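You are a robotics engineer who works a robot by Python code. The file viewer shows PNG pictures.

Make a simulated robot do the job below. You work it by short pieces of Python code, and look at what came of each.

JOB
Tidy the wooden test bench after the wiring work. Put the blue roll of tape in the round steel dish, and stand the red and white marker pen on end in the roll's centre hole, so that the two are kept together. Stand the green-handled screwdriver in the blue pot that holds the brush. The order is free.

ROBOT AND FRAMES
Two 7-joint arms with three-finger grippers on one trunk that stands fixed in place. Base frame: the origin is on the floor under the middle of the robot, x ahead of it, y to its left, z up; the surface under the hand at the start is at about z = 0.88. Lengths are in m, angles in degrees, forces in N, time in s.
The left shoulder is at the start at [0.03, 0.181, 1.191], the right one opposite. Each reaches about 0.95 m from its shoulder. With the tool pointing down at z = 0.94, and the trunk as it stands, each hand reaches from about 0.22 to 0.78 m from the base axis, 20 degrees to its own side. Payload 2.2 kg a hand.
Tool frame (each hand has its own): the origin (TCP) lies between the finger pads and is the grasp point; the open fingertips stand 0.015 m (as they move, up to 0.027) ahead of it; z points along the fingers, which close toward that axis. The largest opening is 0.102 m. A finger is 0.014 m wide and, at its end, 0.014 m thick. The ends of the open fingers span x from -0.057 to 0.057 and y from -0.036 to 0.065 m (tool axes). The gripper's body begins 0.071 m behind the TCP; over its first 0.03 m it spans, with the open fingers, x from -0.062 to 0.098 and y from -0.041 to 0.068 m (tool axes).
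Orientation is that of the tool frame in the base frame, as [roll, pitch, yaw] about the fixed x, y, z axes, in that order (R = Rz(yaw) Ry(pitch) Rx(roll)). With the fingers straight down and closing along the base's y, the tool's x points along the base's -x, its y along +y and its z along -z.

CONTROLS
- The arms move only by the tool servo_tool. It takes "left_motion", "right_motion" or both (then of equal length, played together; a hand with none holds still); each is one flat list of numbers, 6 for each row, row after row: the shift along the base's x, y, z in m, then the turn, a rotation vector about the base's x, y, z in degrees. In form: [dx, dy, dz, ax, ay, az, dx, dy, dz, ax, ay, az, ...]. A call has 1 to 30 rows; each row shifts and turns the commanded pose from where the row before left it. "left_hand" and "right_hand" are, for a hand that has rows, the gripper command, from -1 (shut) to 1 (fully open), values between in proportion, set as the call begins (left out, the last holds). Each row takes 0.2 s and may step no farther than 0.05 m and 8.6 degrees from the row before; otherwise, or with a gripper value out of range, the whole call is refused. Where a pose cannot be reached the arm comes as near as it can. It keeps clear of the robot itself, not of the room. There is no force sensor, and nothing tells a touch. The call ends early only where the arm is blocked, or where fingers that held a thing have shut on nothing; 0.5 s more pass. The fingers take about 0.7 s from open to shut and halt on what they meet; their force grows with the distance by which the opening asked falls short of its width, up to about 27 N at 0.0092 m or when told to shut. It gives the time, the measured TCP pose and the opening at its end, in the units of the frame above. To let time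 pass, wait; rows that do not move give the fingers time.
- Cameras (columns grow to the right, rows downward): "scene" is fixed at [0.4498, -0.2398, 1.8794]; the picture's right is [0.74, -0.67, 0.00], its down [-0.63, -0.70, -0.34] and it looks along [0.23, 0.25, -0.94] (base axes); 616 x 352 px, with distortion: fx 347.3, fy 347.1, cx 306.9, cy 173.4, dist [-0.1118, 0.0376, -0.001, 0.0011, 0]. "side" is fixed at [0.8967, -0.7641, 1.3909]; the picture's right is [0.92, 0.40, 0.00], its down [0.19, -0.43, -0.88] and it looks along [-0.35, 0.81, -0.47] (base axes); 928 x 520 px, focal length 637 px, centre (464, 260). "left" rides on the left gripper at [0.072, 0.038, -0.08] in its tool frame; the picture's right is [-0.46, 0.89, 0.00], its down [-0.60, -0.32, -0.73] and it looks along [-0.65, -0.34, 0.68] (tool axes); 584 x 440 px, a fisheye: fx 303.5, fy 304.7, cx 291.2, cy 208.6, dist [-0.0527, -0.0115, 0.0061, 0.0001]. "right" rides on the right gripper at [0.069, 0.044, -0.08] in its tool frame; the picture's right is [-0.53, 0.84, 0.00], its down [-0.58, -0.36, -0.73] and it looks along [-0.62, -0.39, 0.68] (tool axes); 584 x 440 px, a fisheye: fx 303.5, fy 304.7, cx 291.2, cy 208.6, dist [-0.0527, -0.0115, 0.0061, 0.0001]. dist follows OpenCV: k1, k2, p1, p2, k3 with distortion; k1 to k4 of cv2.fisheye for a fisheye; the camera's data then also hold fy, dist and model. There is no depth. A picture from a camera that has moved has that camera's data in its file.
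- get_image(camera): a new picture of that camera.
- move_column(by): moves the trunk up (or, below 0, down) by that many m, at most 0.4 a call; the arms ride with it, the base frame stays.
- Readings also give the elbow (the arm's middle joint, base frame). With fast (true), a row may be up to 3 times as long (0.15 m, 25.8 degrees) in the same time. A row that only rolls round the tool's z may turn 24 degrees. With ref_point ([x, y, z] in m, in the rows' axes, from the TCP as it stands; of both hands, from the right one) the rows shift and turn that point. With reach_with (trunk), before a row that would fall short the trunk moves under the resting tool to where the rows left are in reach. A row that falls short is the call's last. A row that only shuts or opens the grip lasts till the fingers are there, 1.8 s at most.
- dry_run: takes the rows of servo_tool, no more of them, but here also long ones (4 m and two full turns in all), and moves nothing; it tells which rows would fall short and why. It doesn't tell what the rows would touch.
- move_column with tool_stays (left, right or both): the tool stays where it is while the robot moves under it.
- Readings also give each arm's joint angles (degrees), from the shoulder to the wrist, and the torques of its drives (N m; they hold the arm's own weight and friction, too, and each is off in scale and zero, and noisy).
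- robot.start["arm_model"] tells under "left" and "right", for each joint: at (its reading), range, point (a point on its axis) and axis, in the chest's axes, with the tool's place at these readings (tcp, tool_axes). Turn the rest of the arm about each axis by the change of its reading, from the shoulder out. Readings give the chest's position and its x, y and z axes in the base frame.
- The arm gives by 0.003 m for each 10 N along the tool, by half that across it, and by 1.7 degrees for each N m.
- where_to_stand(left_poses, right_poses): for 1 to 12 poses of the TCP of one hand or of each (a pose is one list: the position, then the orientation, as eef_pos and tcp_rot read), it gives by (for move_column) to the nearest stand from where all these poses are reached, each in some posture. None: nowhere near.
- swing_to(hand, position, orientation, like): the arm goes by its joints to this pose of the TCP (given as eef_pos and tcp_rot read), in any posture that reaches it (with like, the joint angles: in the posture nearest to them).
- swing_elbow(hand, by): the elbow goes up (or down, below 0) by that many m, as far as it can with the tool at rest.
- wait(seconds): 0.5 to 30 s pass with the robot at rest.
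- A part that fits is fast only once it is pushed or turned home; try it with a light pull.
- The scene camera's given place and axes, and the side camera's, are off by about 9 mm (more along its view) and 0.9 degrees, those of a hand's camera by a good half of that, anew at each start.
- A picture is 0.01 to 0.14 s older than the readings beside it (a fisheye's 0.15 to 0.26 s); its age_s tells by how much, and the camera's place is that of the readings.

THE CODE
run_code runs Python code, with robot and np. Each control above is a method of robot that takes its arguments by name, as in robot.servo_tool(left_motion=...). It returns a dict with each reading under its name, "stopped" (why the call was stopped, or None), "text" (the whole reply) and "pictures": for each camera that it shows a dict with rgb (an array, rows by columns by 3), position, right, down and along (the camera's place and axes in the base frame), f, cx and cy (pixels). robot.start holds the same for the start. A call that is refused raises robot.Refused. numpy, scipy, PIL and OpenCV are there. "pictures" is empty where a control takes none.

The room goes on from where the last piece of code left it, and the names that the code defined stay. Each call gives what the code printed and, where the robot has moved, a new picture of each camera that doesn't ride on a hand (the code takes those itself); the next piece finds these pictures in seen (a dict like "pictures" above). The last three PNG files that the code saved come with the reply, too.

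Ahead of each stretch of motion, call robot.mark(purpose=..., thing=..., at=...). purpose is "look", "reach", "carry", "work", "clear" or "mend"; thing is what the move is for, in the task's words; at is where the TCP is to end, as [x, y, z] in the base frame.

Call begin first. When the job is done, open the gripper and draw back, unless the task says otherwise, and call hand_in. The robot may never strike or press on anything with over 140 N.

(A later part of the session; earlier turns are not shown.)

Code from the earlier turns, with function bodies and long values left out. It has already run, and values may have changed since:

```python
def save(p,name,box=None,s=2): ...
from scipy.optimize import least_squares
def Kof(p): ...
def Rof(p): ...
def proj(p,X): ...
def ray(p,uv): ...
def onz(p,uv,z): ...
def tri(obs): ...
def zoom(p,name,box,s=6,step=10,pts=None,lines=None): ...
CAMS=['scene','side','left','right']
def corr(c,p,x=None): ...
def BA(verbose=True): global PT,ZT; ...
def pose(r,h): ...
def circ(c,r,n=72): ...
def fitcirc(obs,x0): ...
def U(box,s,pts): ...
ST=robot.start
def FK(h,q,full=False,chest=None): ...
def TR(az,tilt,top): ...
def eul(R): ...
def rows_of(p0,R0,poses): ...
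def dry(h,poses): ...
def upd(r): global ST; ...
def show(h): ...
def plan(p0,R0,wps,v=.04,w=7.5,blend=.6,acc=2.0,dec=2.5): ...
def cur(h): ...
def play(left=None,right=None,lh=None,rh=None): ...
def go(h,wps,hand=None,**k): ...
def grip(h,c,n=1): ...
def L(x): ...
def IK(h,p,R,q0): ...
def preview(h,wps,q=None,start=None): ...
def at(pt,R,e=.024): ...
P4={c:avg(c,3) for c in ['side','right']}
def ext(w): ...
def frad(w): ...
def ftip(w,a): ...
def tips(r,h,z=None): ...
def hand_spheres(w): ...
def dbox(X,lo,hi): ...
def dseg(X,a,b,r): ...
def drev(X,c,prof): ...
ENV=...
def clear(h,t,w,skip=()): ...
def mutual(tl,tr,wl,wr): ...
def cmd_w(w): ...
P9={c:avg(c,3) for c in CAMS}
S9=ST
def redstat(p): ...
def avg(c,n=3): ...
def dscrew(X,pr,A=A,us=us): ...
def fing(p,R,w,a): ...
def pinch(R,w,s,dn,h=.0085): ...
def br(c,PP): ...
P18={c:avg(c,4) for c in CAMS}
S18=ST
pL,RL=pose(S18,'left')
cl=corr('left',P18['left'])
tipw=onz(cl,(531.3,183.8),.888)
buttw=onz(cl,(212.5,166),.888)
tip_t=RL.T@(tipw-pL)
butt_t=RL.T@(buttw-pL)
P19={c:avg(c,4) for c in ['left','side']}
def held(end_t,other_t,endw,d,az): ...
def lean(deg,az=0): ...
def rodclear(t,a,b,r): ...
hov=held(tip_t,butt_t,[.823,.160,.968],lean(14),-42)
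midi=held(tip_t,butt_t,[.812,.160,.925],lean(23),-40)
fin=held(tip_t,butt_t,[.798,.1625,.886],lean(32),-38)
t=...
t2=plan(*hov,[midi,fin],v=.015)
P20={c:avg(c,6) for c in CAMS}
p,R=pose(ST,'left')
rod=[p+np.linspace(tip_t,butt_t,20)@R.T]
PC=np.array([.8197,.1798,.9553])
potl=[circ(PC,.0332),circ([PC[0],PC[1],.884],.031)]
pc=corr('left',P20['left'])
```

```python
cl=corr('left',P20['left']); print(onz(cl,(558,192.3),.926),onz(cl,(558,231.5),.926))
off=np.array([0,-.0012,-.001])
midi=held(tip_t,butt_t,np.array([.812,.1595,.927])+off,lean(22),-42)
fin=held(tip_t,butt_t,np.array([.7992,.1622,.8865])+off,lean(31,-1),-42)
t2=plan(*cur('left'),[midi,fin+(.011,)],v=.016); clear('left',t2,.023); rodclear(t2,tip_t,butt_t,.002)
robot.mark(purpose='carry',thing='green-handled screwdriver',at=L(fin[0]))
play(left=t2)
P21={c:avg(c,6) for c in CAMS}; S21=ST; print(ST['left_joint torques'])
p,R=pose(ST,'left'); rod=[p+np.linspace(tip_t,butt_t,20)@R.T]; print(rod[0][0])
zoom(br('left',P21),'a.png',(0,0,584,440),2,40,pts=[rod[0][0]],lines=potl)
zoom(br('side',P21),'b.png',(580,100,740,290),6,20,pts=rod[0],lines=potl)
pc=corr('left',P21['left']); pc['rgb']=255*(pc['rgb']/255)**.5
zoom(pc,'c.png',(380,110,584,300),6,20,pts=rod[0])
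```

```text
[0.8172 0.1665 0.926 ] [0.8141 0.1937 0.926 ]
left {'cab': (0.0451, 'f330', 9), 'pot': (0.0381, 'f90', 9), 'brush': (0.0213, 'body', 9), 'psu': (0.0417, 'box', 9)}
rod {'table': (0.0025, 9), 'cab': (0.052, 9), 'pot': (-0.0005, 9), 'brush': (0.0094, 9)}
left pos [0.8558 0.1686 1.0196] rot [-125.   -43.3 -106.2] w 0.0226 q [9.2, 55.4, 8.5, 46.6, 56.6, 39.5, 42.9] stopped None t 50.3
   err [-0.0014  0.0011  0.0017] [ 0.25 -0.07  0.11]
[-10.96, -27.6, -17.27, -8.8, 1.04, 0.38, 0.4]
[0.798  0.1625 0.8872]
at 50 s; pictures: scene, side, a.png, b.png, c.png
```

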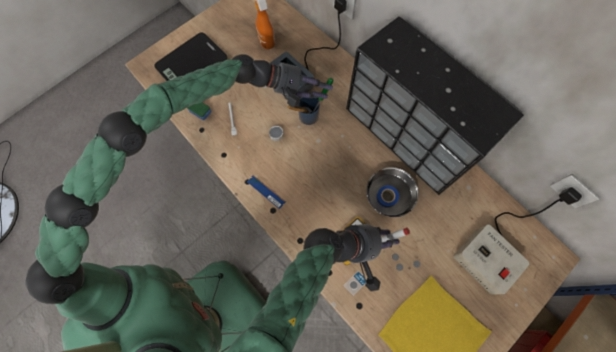

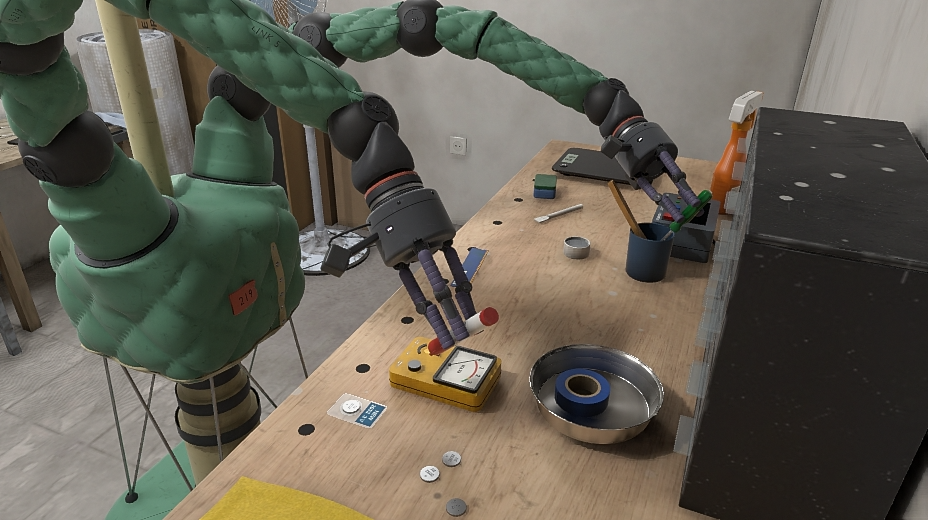

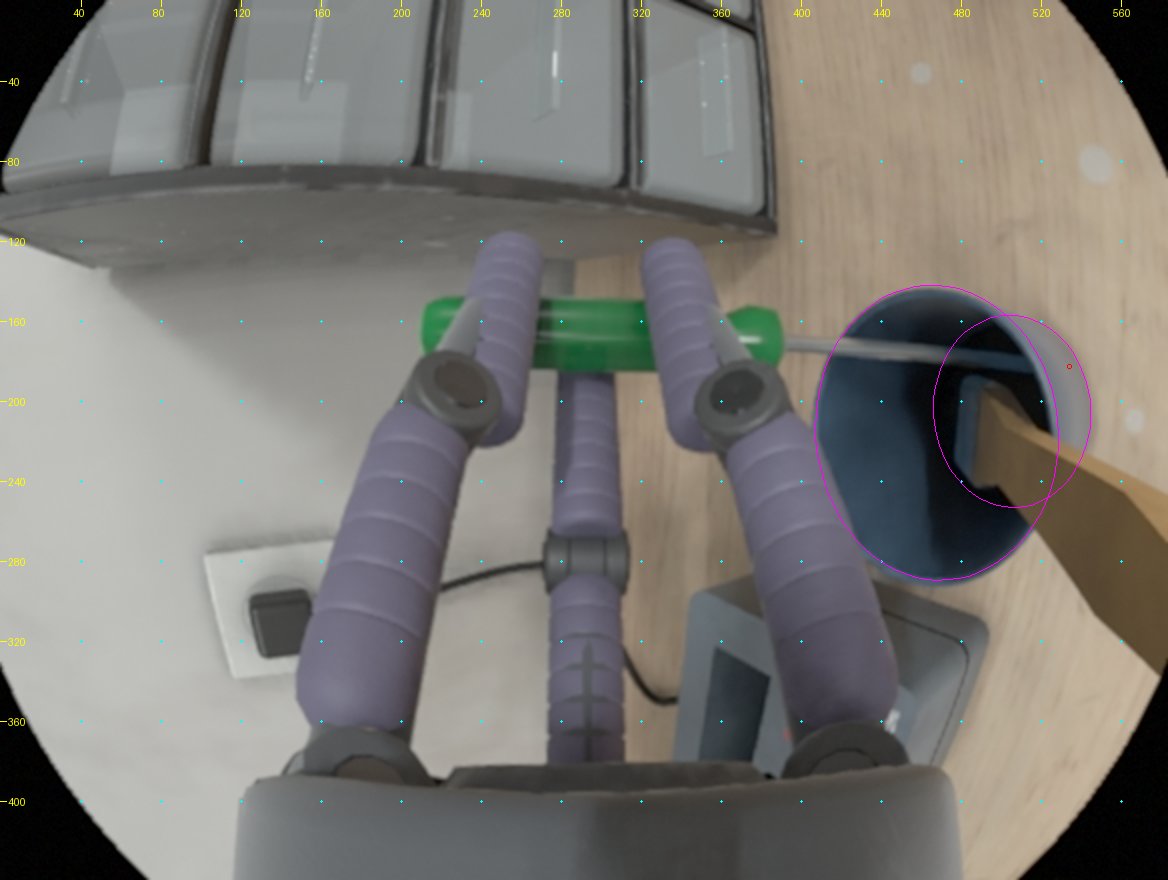

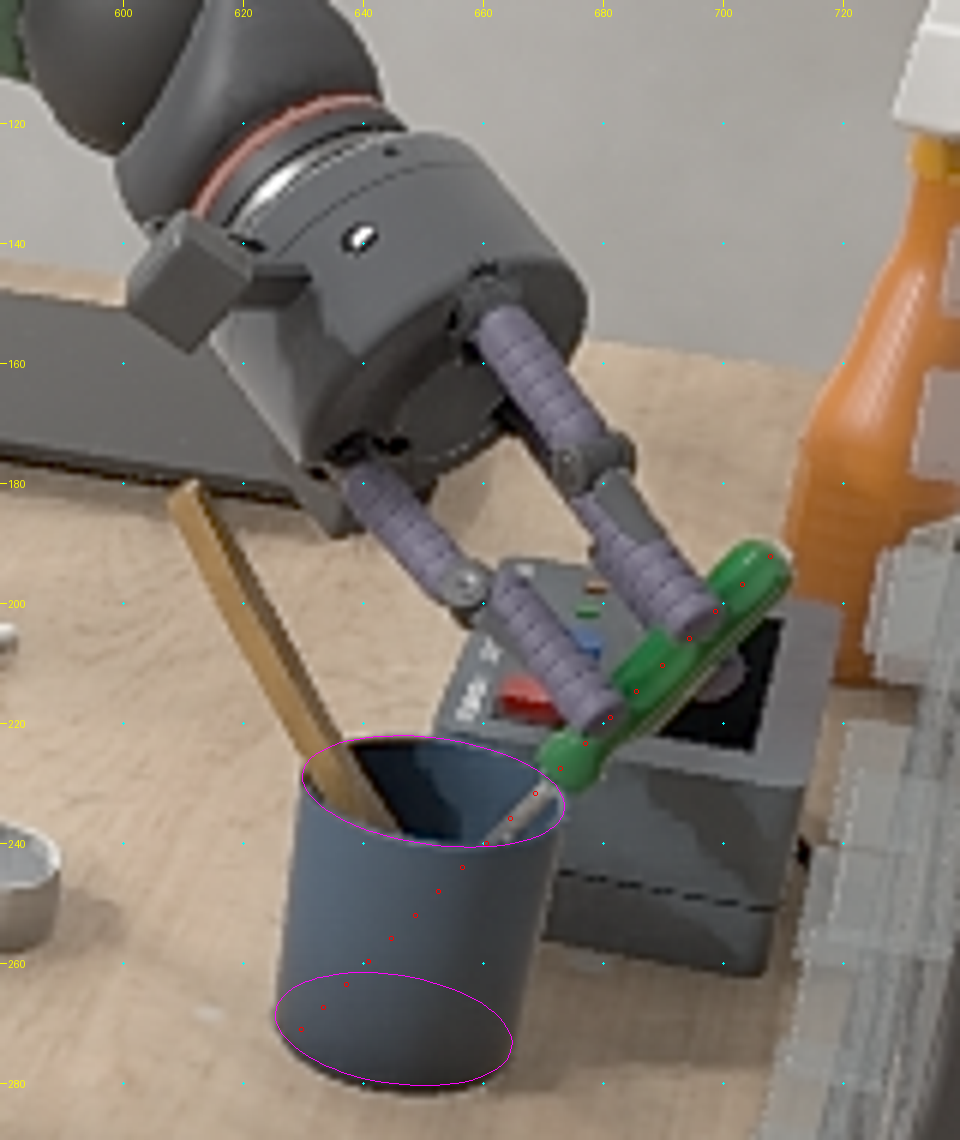

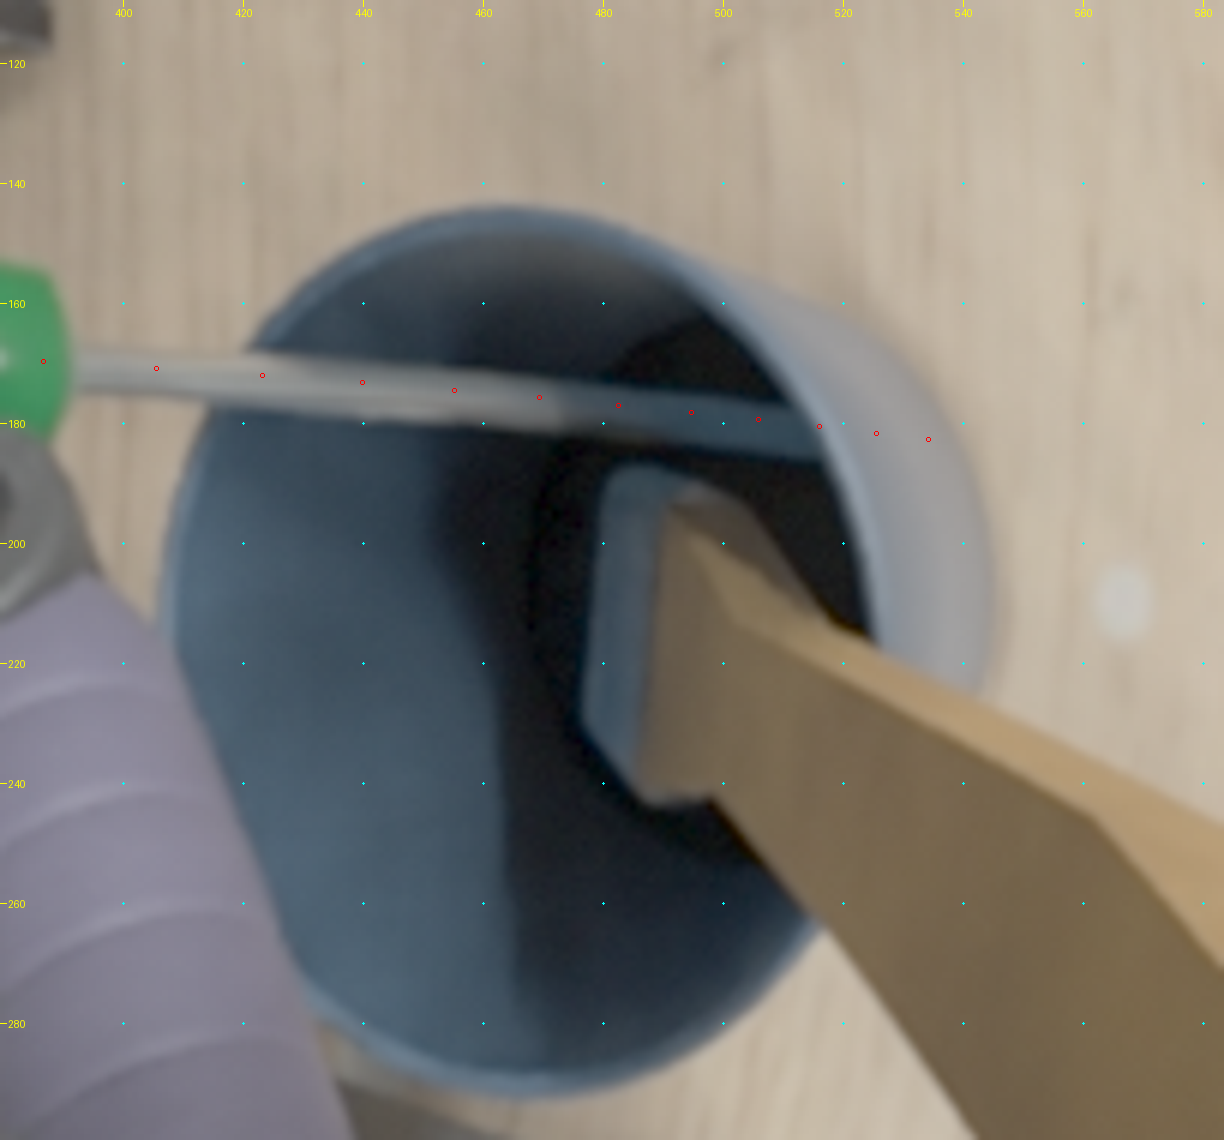

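```python
robot.mark(purpose='clear',thing='green-handled screwdriver',at=L(fin[0]))
grip('left',cmd_w(.058))
P22={c:avg(c,6) for c in CAMS}; S22=ST; print(ST['time'])
zoom(br('left',P22),'a.png',(0,0,584,440),2,40,lines=potl)
zoom(br('side',P22),'b.png',(580,100,740,290),6,20,lines=potl)
zoom(br('scene',P22),'c.png',(250,55,360,135),10,20)
```

```text
left pos [0.856  0.1688 1.0199] rot [-125.1  -43.3 -106.2] w 0.0577 q [9.2, 55.6, 8.3, 46.5, 56.4, 39.6, 43.2] stopped None t 51.0
   err [-0.0012  0.0013  0.002 ] [0.27 0.   0.04]
51.0
at 51 s; pictures: scene, side, a.png, b.png, c.png
```

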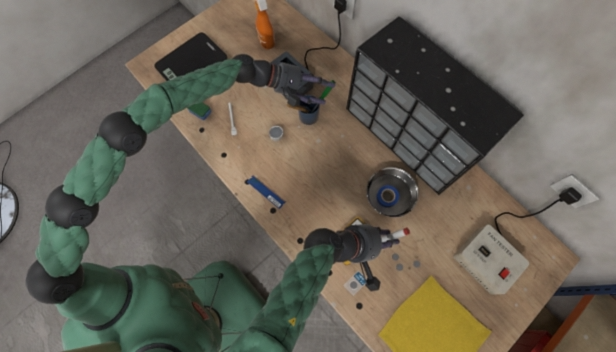

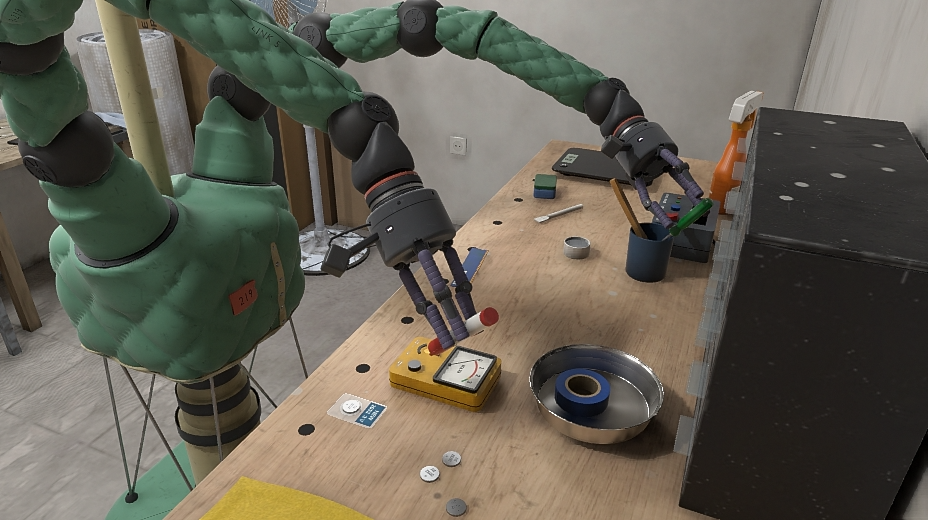

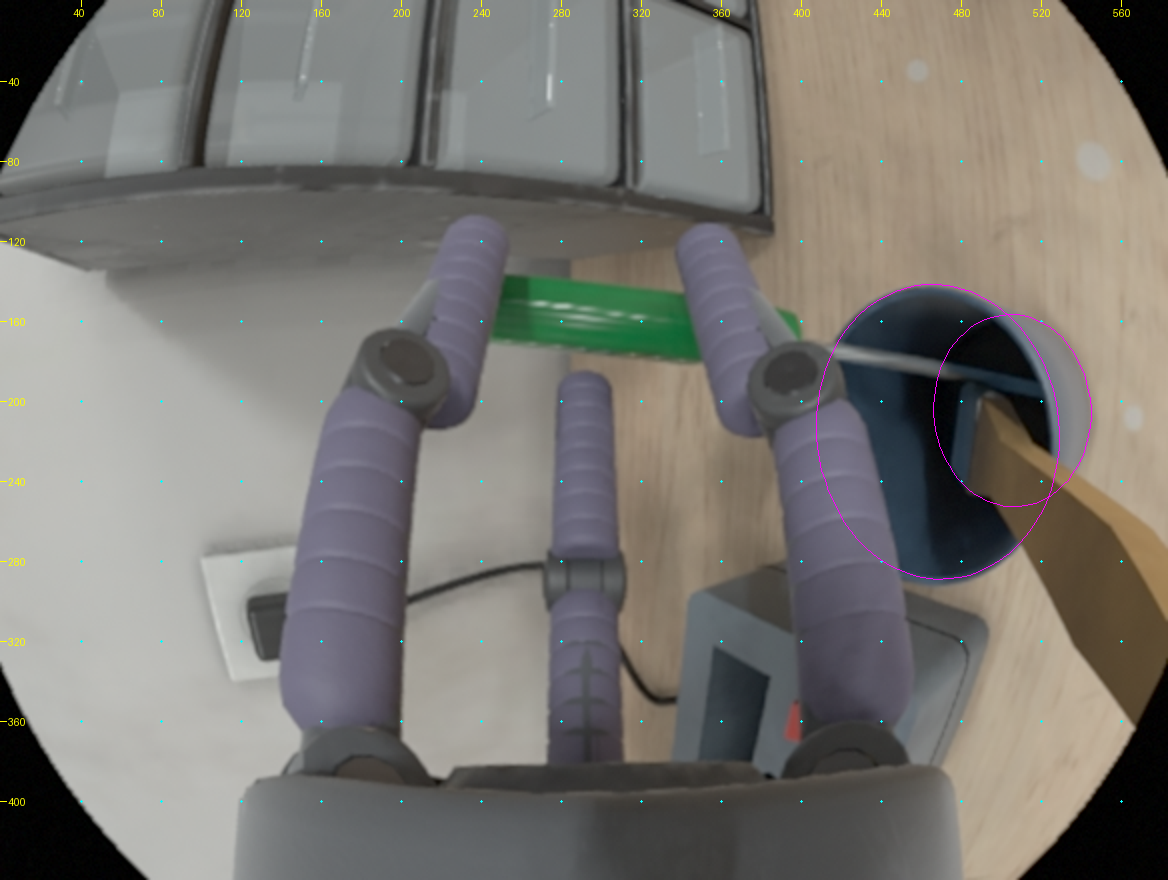

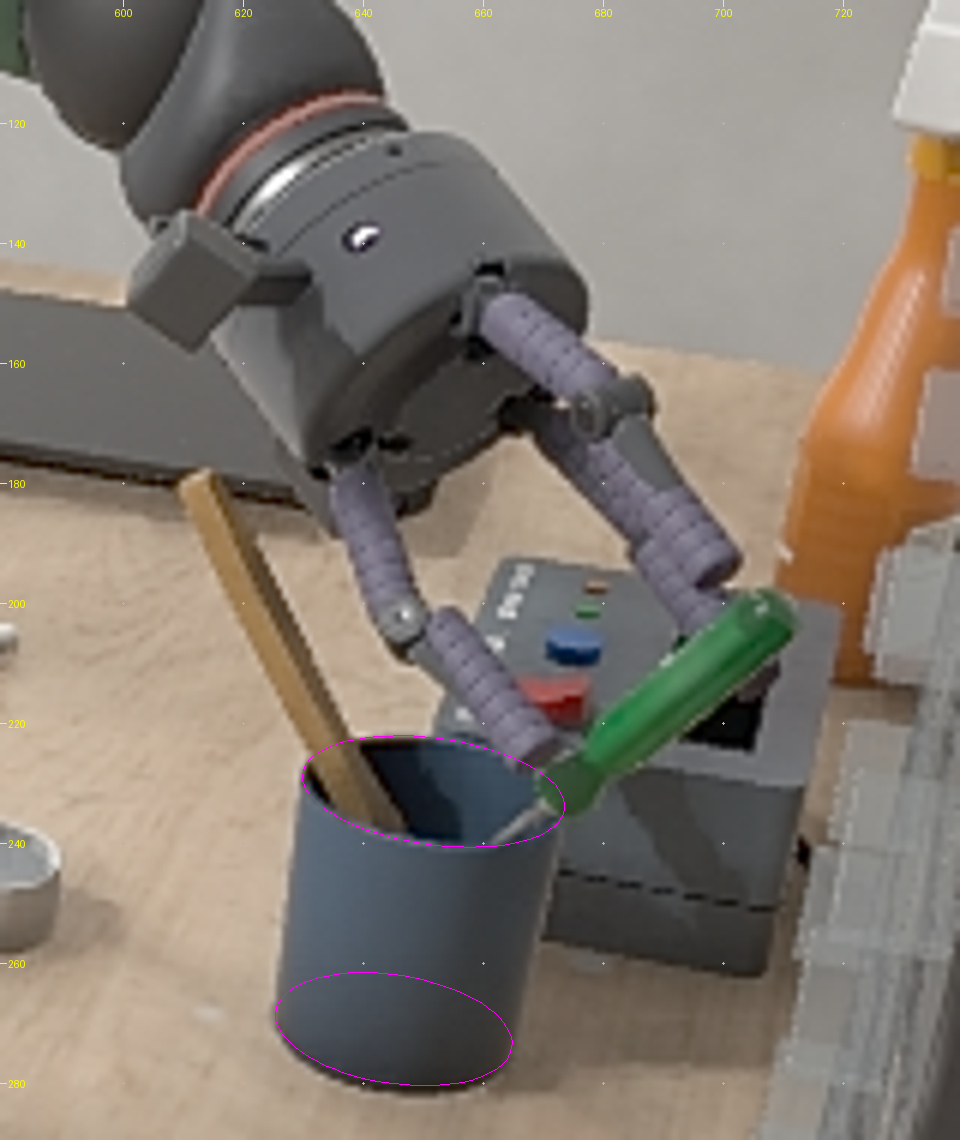

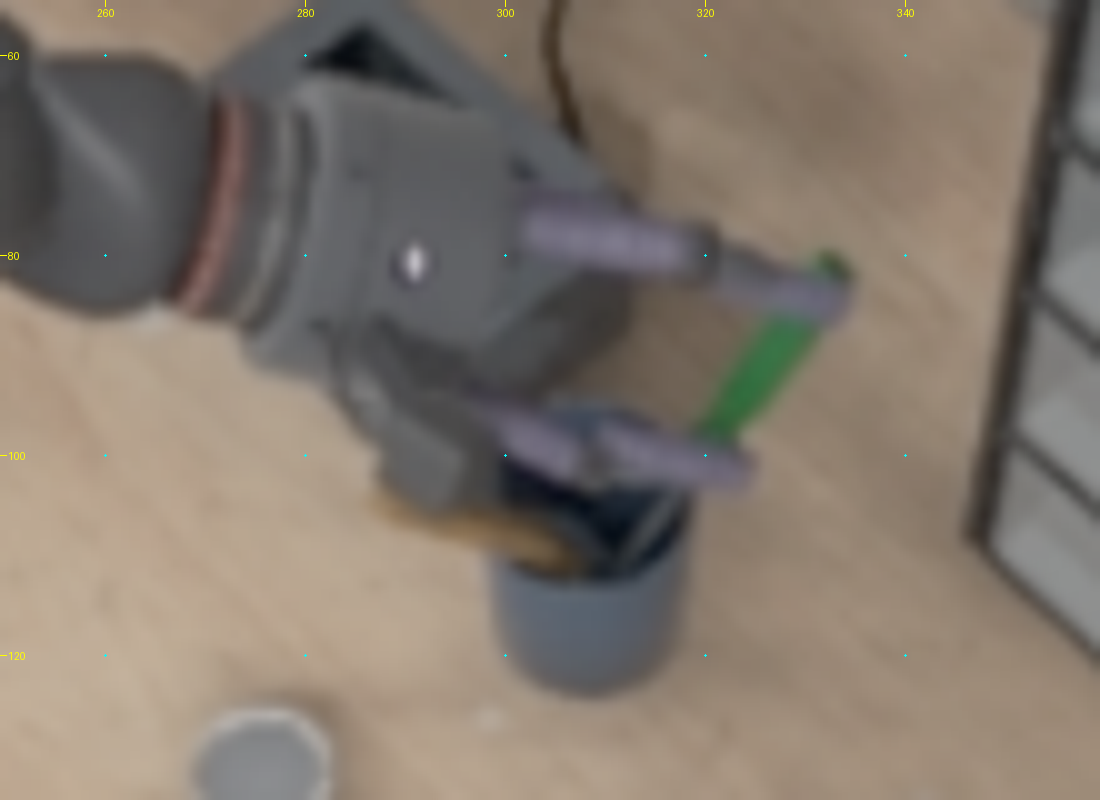

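```python
p,R=cur('left'); pe=np.array([.715,.30,1.14])
t=plan(p,R,[(p-R[:,2]*.04+[0,0,.012],R,.025),(pe,R)],v=.042)
clear('left',t,.1); clear('left',t,.08); d=dry('left',t); print(d)
if 'every row' in d:
    robot.mark(purpose='clear',thing='green-handled screwdriver',at=L(pe))
    play(left=t,lh=cmd_w(.08))
P23={c:avg(c,5) for c in CAMS}; S23=ST
zoom(br('side',P23),'b.png',(580,160,740,290),6,20,lines=potl)
zoom(br('side',P23),'a.png',(540,355,630,425),12,10)
zoom(corr('right',P23['right']),'c.png',(120,100,480,340),4,20)
```

```text
left {'cab': (0.0452, 'f330', 0), 'pot': (0.0203, 'f90', 0), 'brush': (-0.004, 'k90', 2), 'psu': (0.046, 'box', 0)}
left {'cab': (0.0433, 'f330', 0), 'pot': (0.0239, 'f90', 0), 'brush': (0.0061, 'k90', 2), 'psu': (0.046, 'box', 0)}
every row is in reach
left pos [0.7138 0.3004 1.142 ] rot [-125.1  -43.3 -106.1] w 0.0795 q [19.9, 23.7, 13.2, 71.0, 56.4, 49.3, 38.3] stopped None t 53.4
   err [-0.0012  0.0004  0.002 ] [0.27 0.   0.14]
at 53 s; pictures: scene, side, b.png, a.png, c.png
```

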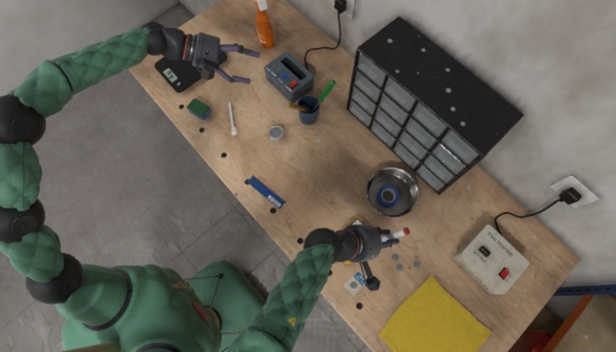

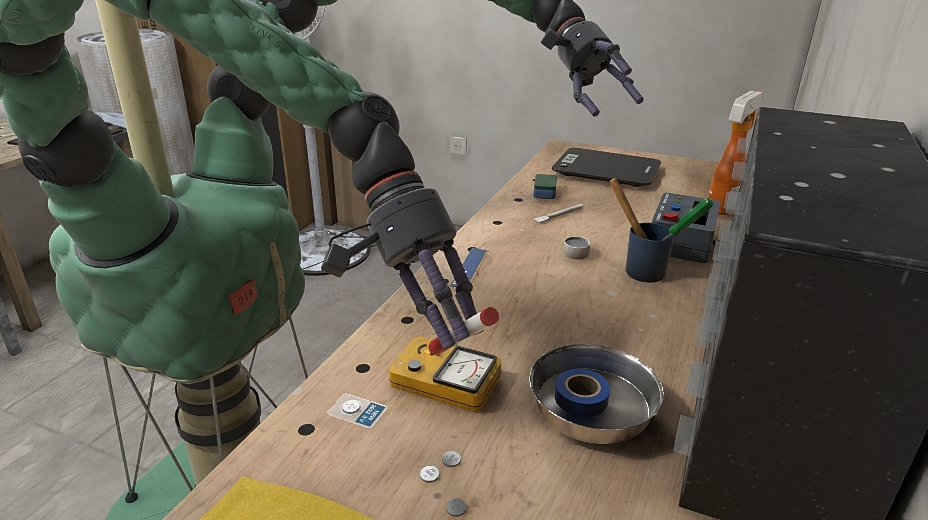

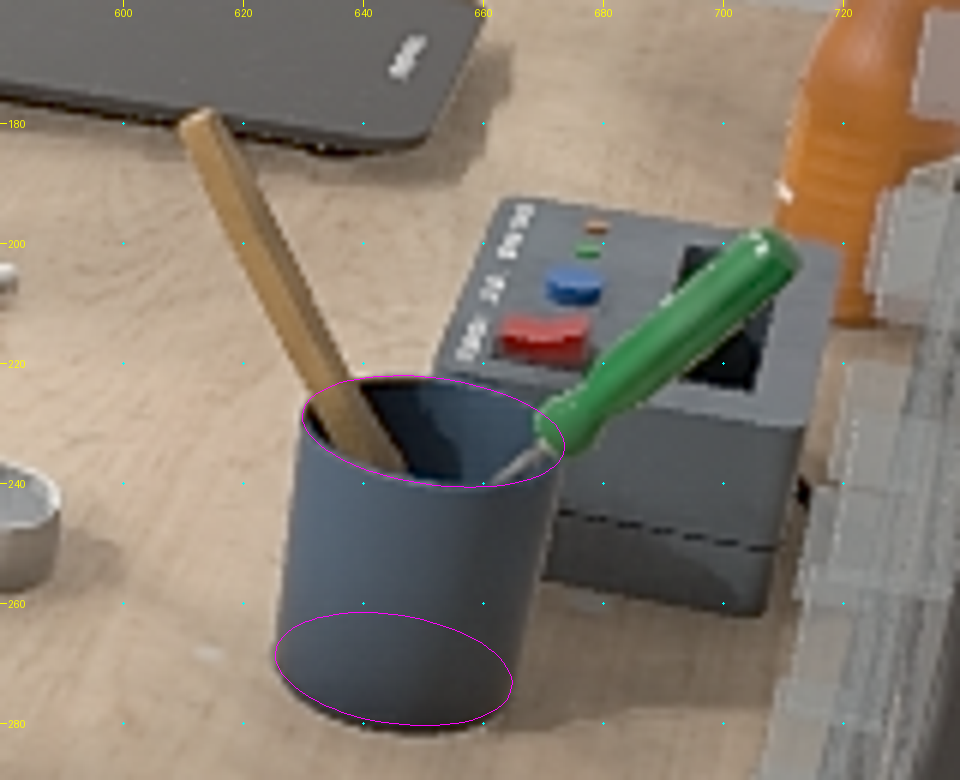

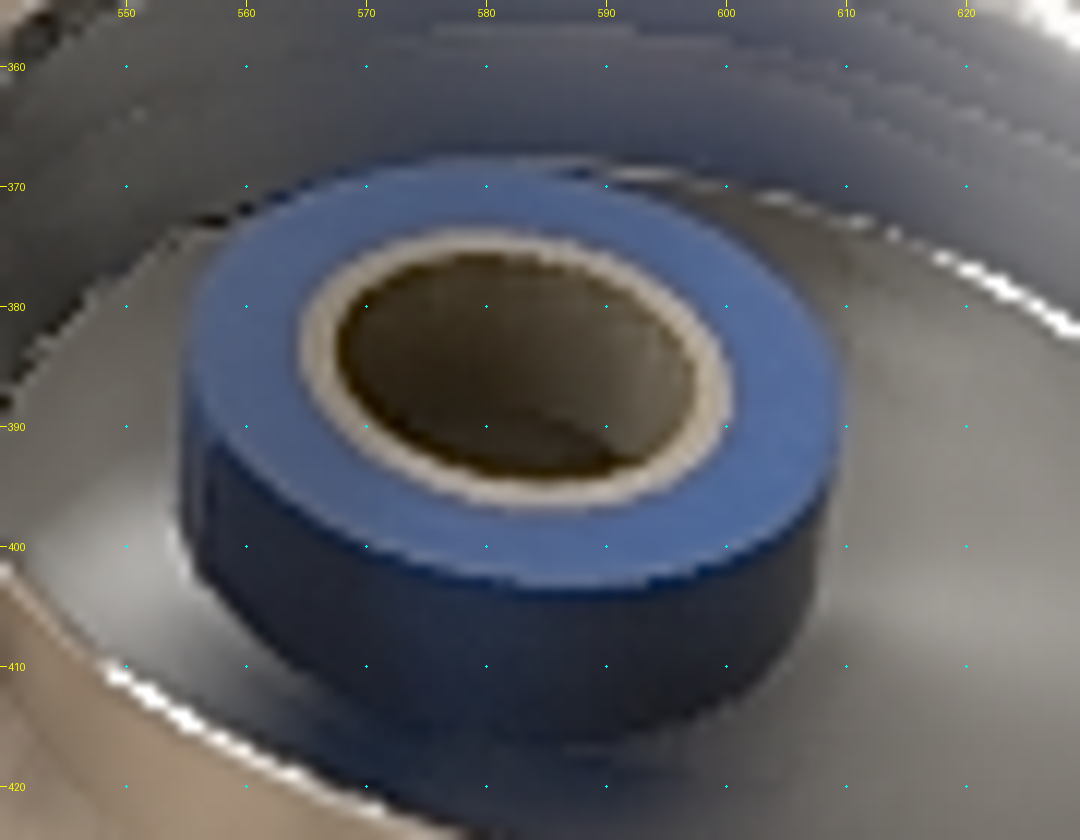

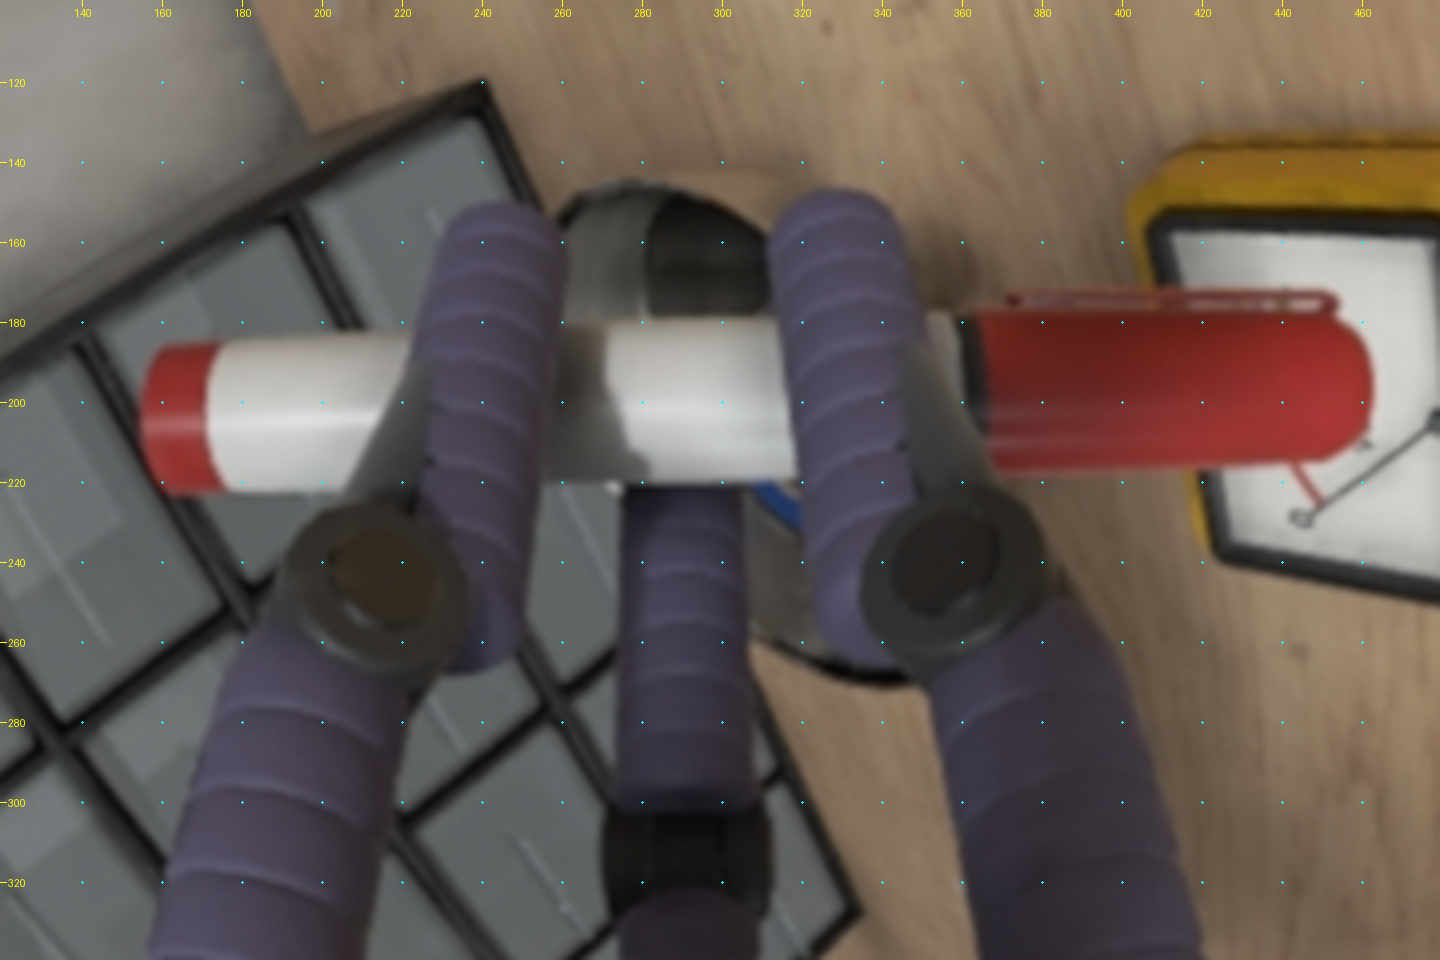

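```python
hole=fitcirc([(corr('side',P23['side']),U((540,355),12,[(336,345),(485,252),(697,385),(545,479),(390,425),(640,298)])),(corr('right',P4['right']),U((100,40),3,[(441,455),(568,390),(695,452),(568,520)]))],[.805,-.179,.912,.017]); print(hole)
pR,RR=pose(S9,'right'); cr=corr('right',P9['right']); ZA=.8894
ed=U((120,100),4,[(230,342),(400,333),(600,320),(760,315),(240,492),(340,491),(590,483),(780,481),(985,311),(1020,471),(1280,463)])
def f(v):
    a=np.array([.606,v[0],ZA+.0002]); b=np.array([.742,v[1],ZA-.0002]); o=[]
    for i,uv in enumerate(ed):
        n=np.cross(ray(cr,uv),b-a); o.append(abs((a-cr['position'])@n)/np.linalg.norm(n)-(v[2] if i<8 else v[3]))
    return np.array(o)*1000
s=least_squares(f,[-.006,-.008,.0085,.009],x_scale=.001); print(s.x,s.fun.round(2))
a=np.array([.6062,s.x[0],ZA+.0002]); b=np.array([.7412,s.x[1],ZA-.0002])
mc_t=RR.T@(a-pR); me_t=RR.T@(b-pR); d=(me_t-mc_t); print(mc_t,me_t,np.degrees(np.arctan2(d[1],d[0])),np.degrees(d[2]/np.linalg.norm(d)))
def mlines(p,R,mc,me):
    a=(me-mc)/np.linalg.norm(me-mc); e1=np.cross(a,[0,0,1]); e1/=np.linalg.norm(e1); e2=np.cross(a,e1); an=np.linspace(0,2*np.pi,37)
    return [p+(c+r*(np.outer(np.cos(an),e1)+np.outer(np.sin(an),e2)))@R.T for c,r in((mc,.0072),(mc+a*.049,.0087),(me,.0082))]
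p,R=pose(ST,'right'); ml=mlines(p,R,mc_t,me_t)
zoom(corr('right',P23['right']),'a.png',(120,140,480,260),4,20,lines=ml)
zoom(br('side',P23),'b.png',(410,285,510,365),10,10,lines=ml)
H=hole[0][:3]; ZF=H[2]-.0187
hovm=held(mc_t,me_t,[H[0],H[1],H[2]+.012],[0,0,1],-30); finm=held(mc_t,me_t,[H[0],H[1],ZF],[0,0,1],-30)
via=held(mc_t,me_t,[H[0]-.02,H[1]-.006,.958],[0,0,1],-30)
t=plan(*cur('right'),[via,hovm+(.018,)],v=.034,w=6.5)
clear('right',t,.023); clear('right',[finm],.023); clear('right',[finm],.05); rodclear(t,mc_t,me_t,.009); print(dry('right',t+[finm]),ZF); preview('right',[via,hovm,finm])
```

```text
(array([ 0.805 , -0.1777,  0.9139,  0.0172]), np.float64(0.5811734849734796))
[-0.0053 -0.0077  0.0085  0.0087] [-0.14 -0.21  0.22  0.18 -0.08  0.03 -0.18  0.19 -0.05 -0.13  0.17]
[-0.042   0.0646  0.0179] [ 0.0254 -0.0524  0.0186] -60.07684534808766 0.306289563605128
right {'dish': (0.0408, 'box', 11)}
right {'table': (0.0273, 'box', 0), 'dish': (0.0159, 'p90', 0), 'tester': (0.0234, 'body', 0)}
right {'table': (0.0273, 'box', 0), 'dish': (0.0082, 'p90', 0), 'tester': (0.0234, 'body', 0)}
rod {'table': (0.0359, 11), 'dish': (0.0198, 5), 'tester': (0.0284, 3)}
every row is in reach 0.8952371191944928
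[ 0.767 -0.178  1.035] [ -10.   50.   10.   87. -141.   74.   22.] err 0.00 maxstep 16 wrist [ 0.566 -0.064  1.037] elbow [ 0.35 -0.19  1.28]
[ 0.787 -0.172  1.003] [  -9.   57.    8.   82. -142.   74.   23.] err 0.00 maxstep 7 wrist [ 0.586 -0.058  1.005] elbow [ 0.37 -0.18  1.25]
[ 0.787 -0.172  0.972] [  -8.   61.    7.   81. -143.   75.   24.] err 0.00 maxstep 4 wrist [ 0.586 -0.058  0.974] elbow [ 0.38 -0.18  1.23]
at 53 s; pictures: scene, side, a.png, b.png
```

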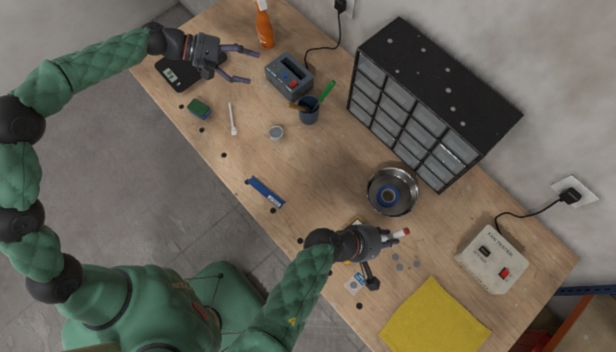

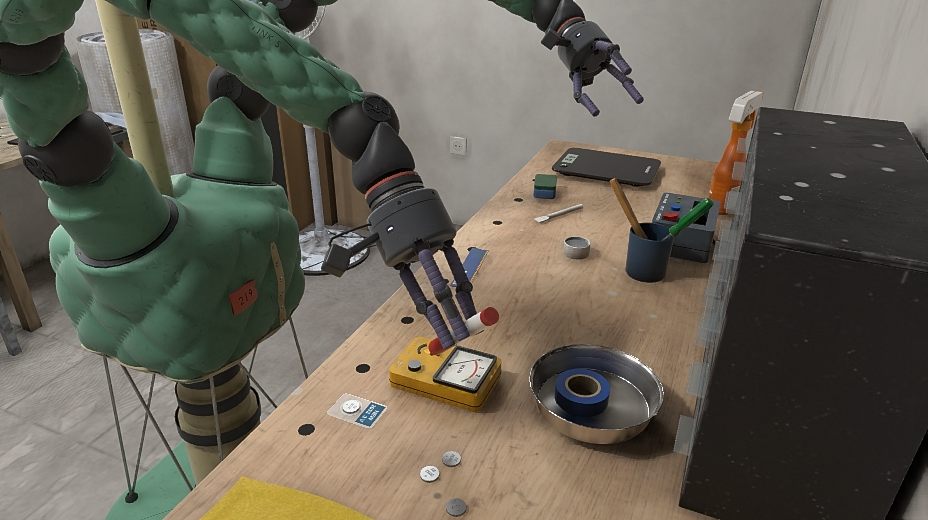

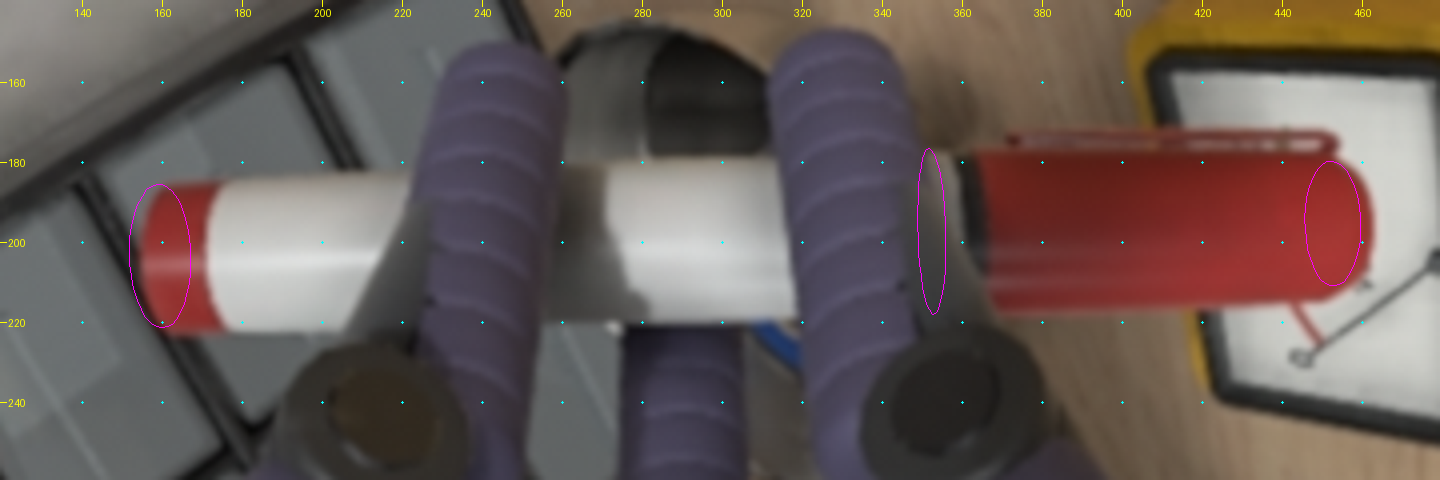

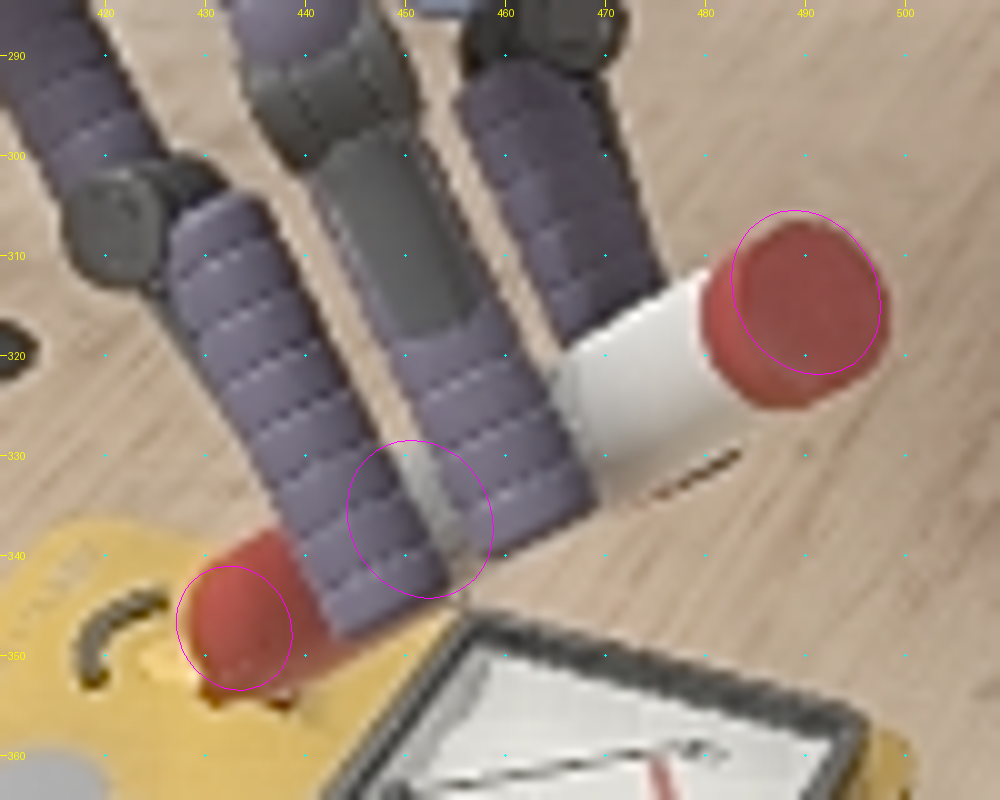

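```python
ax=(me_t-mc_t)/np.linalg.norm(me_t-mc_t); mc_t=mc_t-ax*.0015; me_t=me_t-ax*.0015
hovm=held(mc_t,me_t,[H[0],H[1],H[2]+.008],[0,0,1],-30); finm=held(mc_t,me_t,[H[0],H[1],ZF],[0,0,1],-30)
via=held(mc_t,me_t,[H[0]-.015,H[1]-.005,.957],[0,0,1],-30)
t=plan(*cur('right'),[via,hovm+(.018,)],v=.034,w=6.5)
robot.mark(purpose='carry',thing='red and white marker pen',at=L(finm[0]))
play(right=t)
P24={c:avg(c,6) for c in ['side','scene','right']}; S24=ST
p,R=pose(ST,'right'); ml=mlines(p,R,mc_t,me_t); print(p+R@mc_t,p+R@me_t,ST['right_joint torques'])
hl=[circ(H,.0172),circ(H,.0314),circ([H[0],H[1],ZF],.0314)]
zoom(br('right',P24),'a.png',(130,60,584,340),3,20,lines=ml+hl)
zoom(br('side',P24),'b.png',(520,250,660,430),6,20,lines=ml+hl)
zoom(br('scene',P24),'c.png',(340,150,430,230),12,10,lines=ml+hl[:1])
```

```text
right pos [ 0.7874 -0.1685  1.0016] rot [ -89.7  -30.1 -120.2] w 0.0231 q [-8.9, 41.0, 45.4, 53.7, -140.2, 68.6, 17.9] stopped None t 56.6
   err [0.0003 0.0036 0.0013] [-0.13  0.13 -0.05]
[ 0.8052 -0.1742  0.9232] [ 0.8055 -0.1739  1.0583] [-7.49, -24.38, -15.81, -8.32, -1.26, 1.19, 0.04]
at 57 s; pictures: scene, side, a.png, b.png, c.png
```

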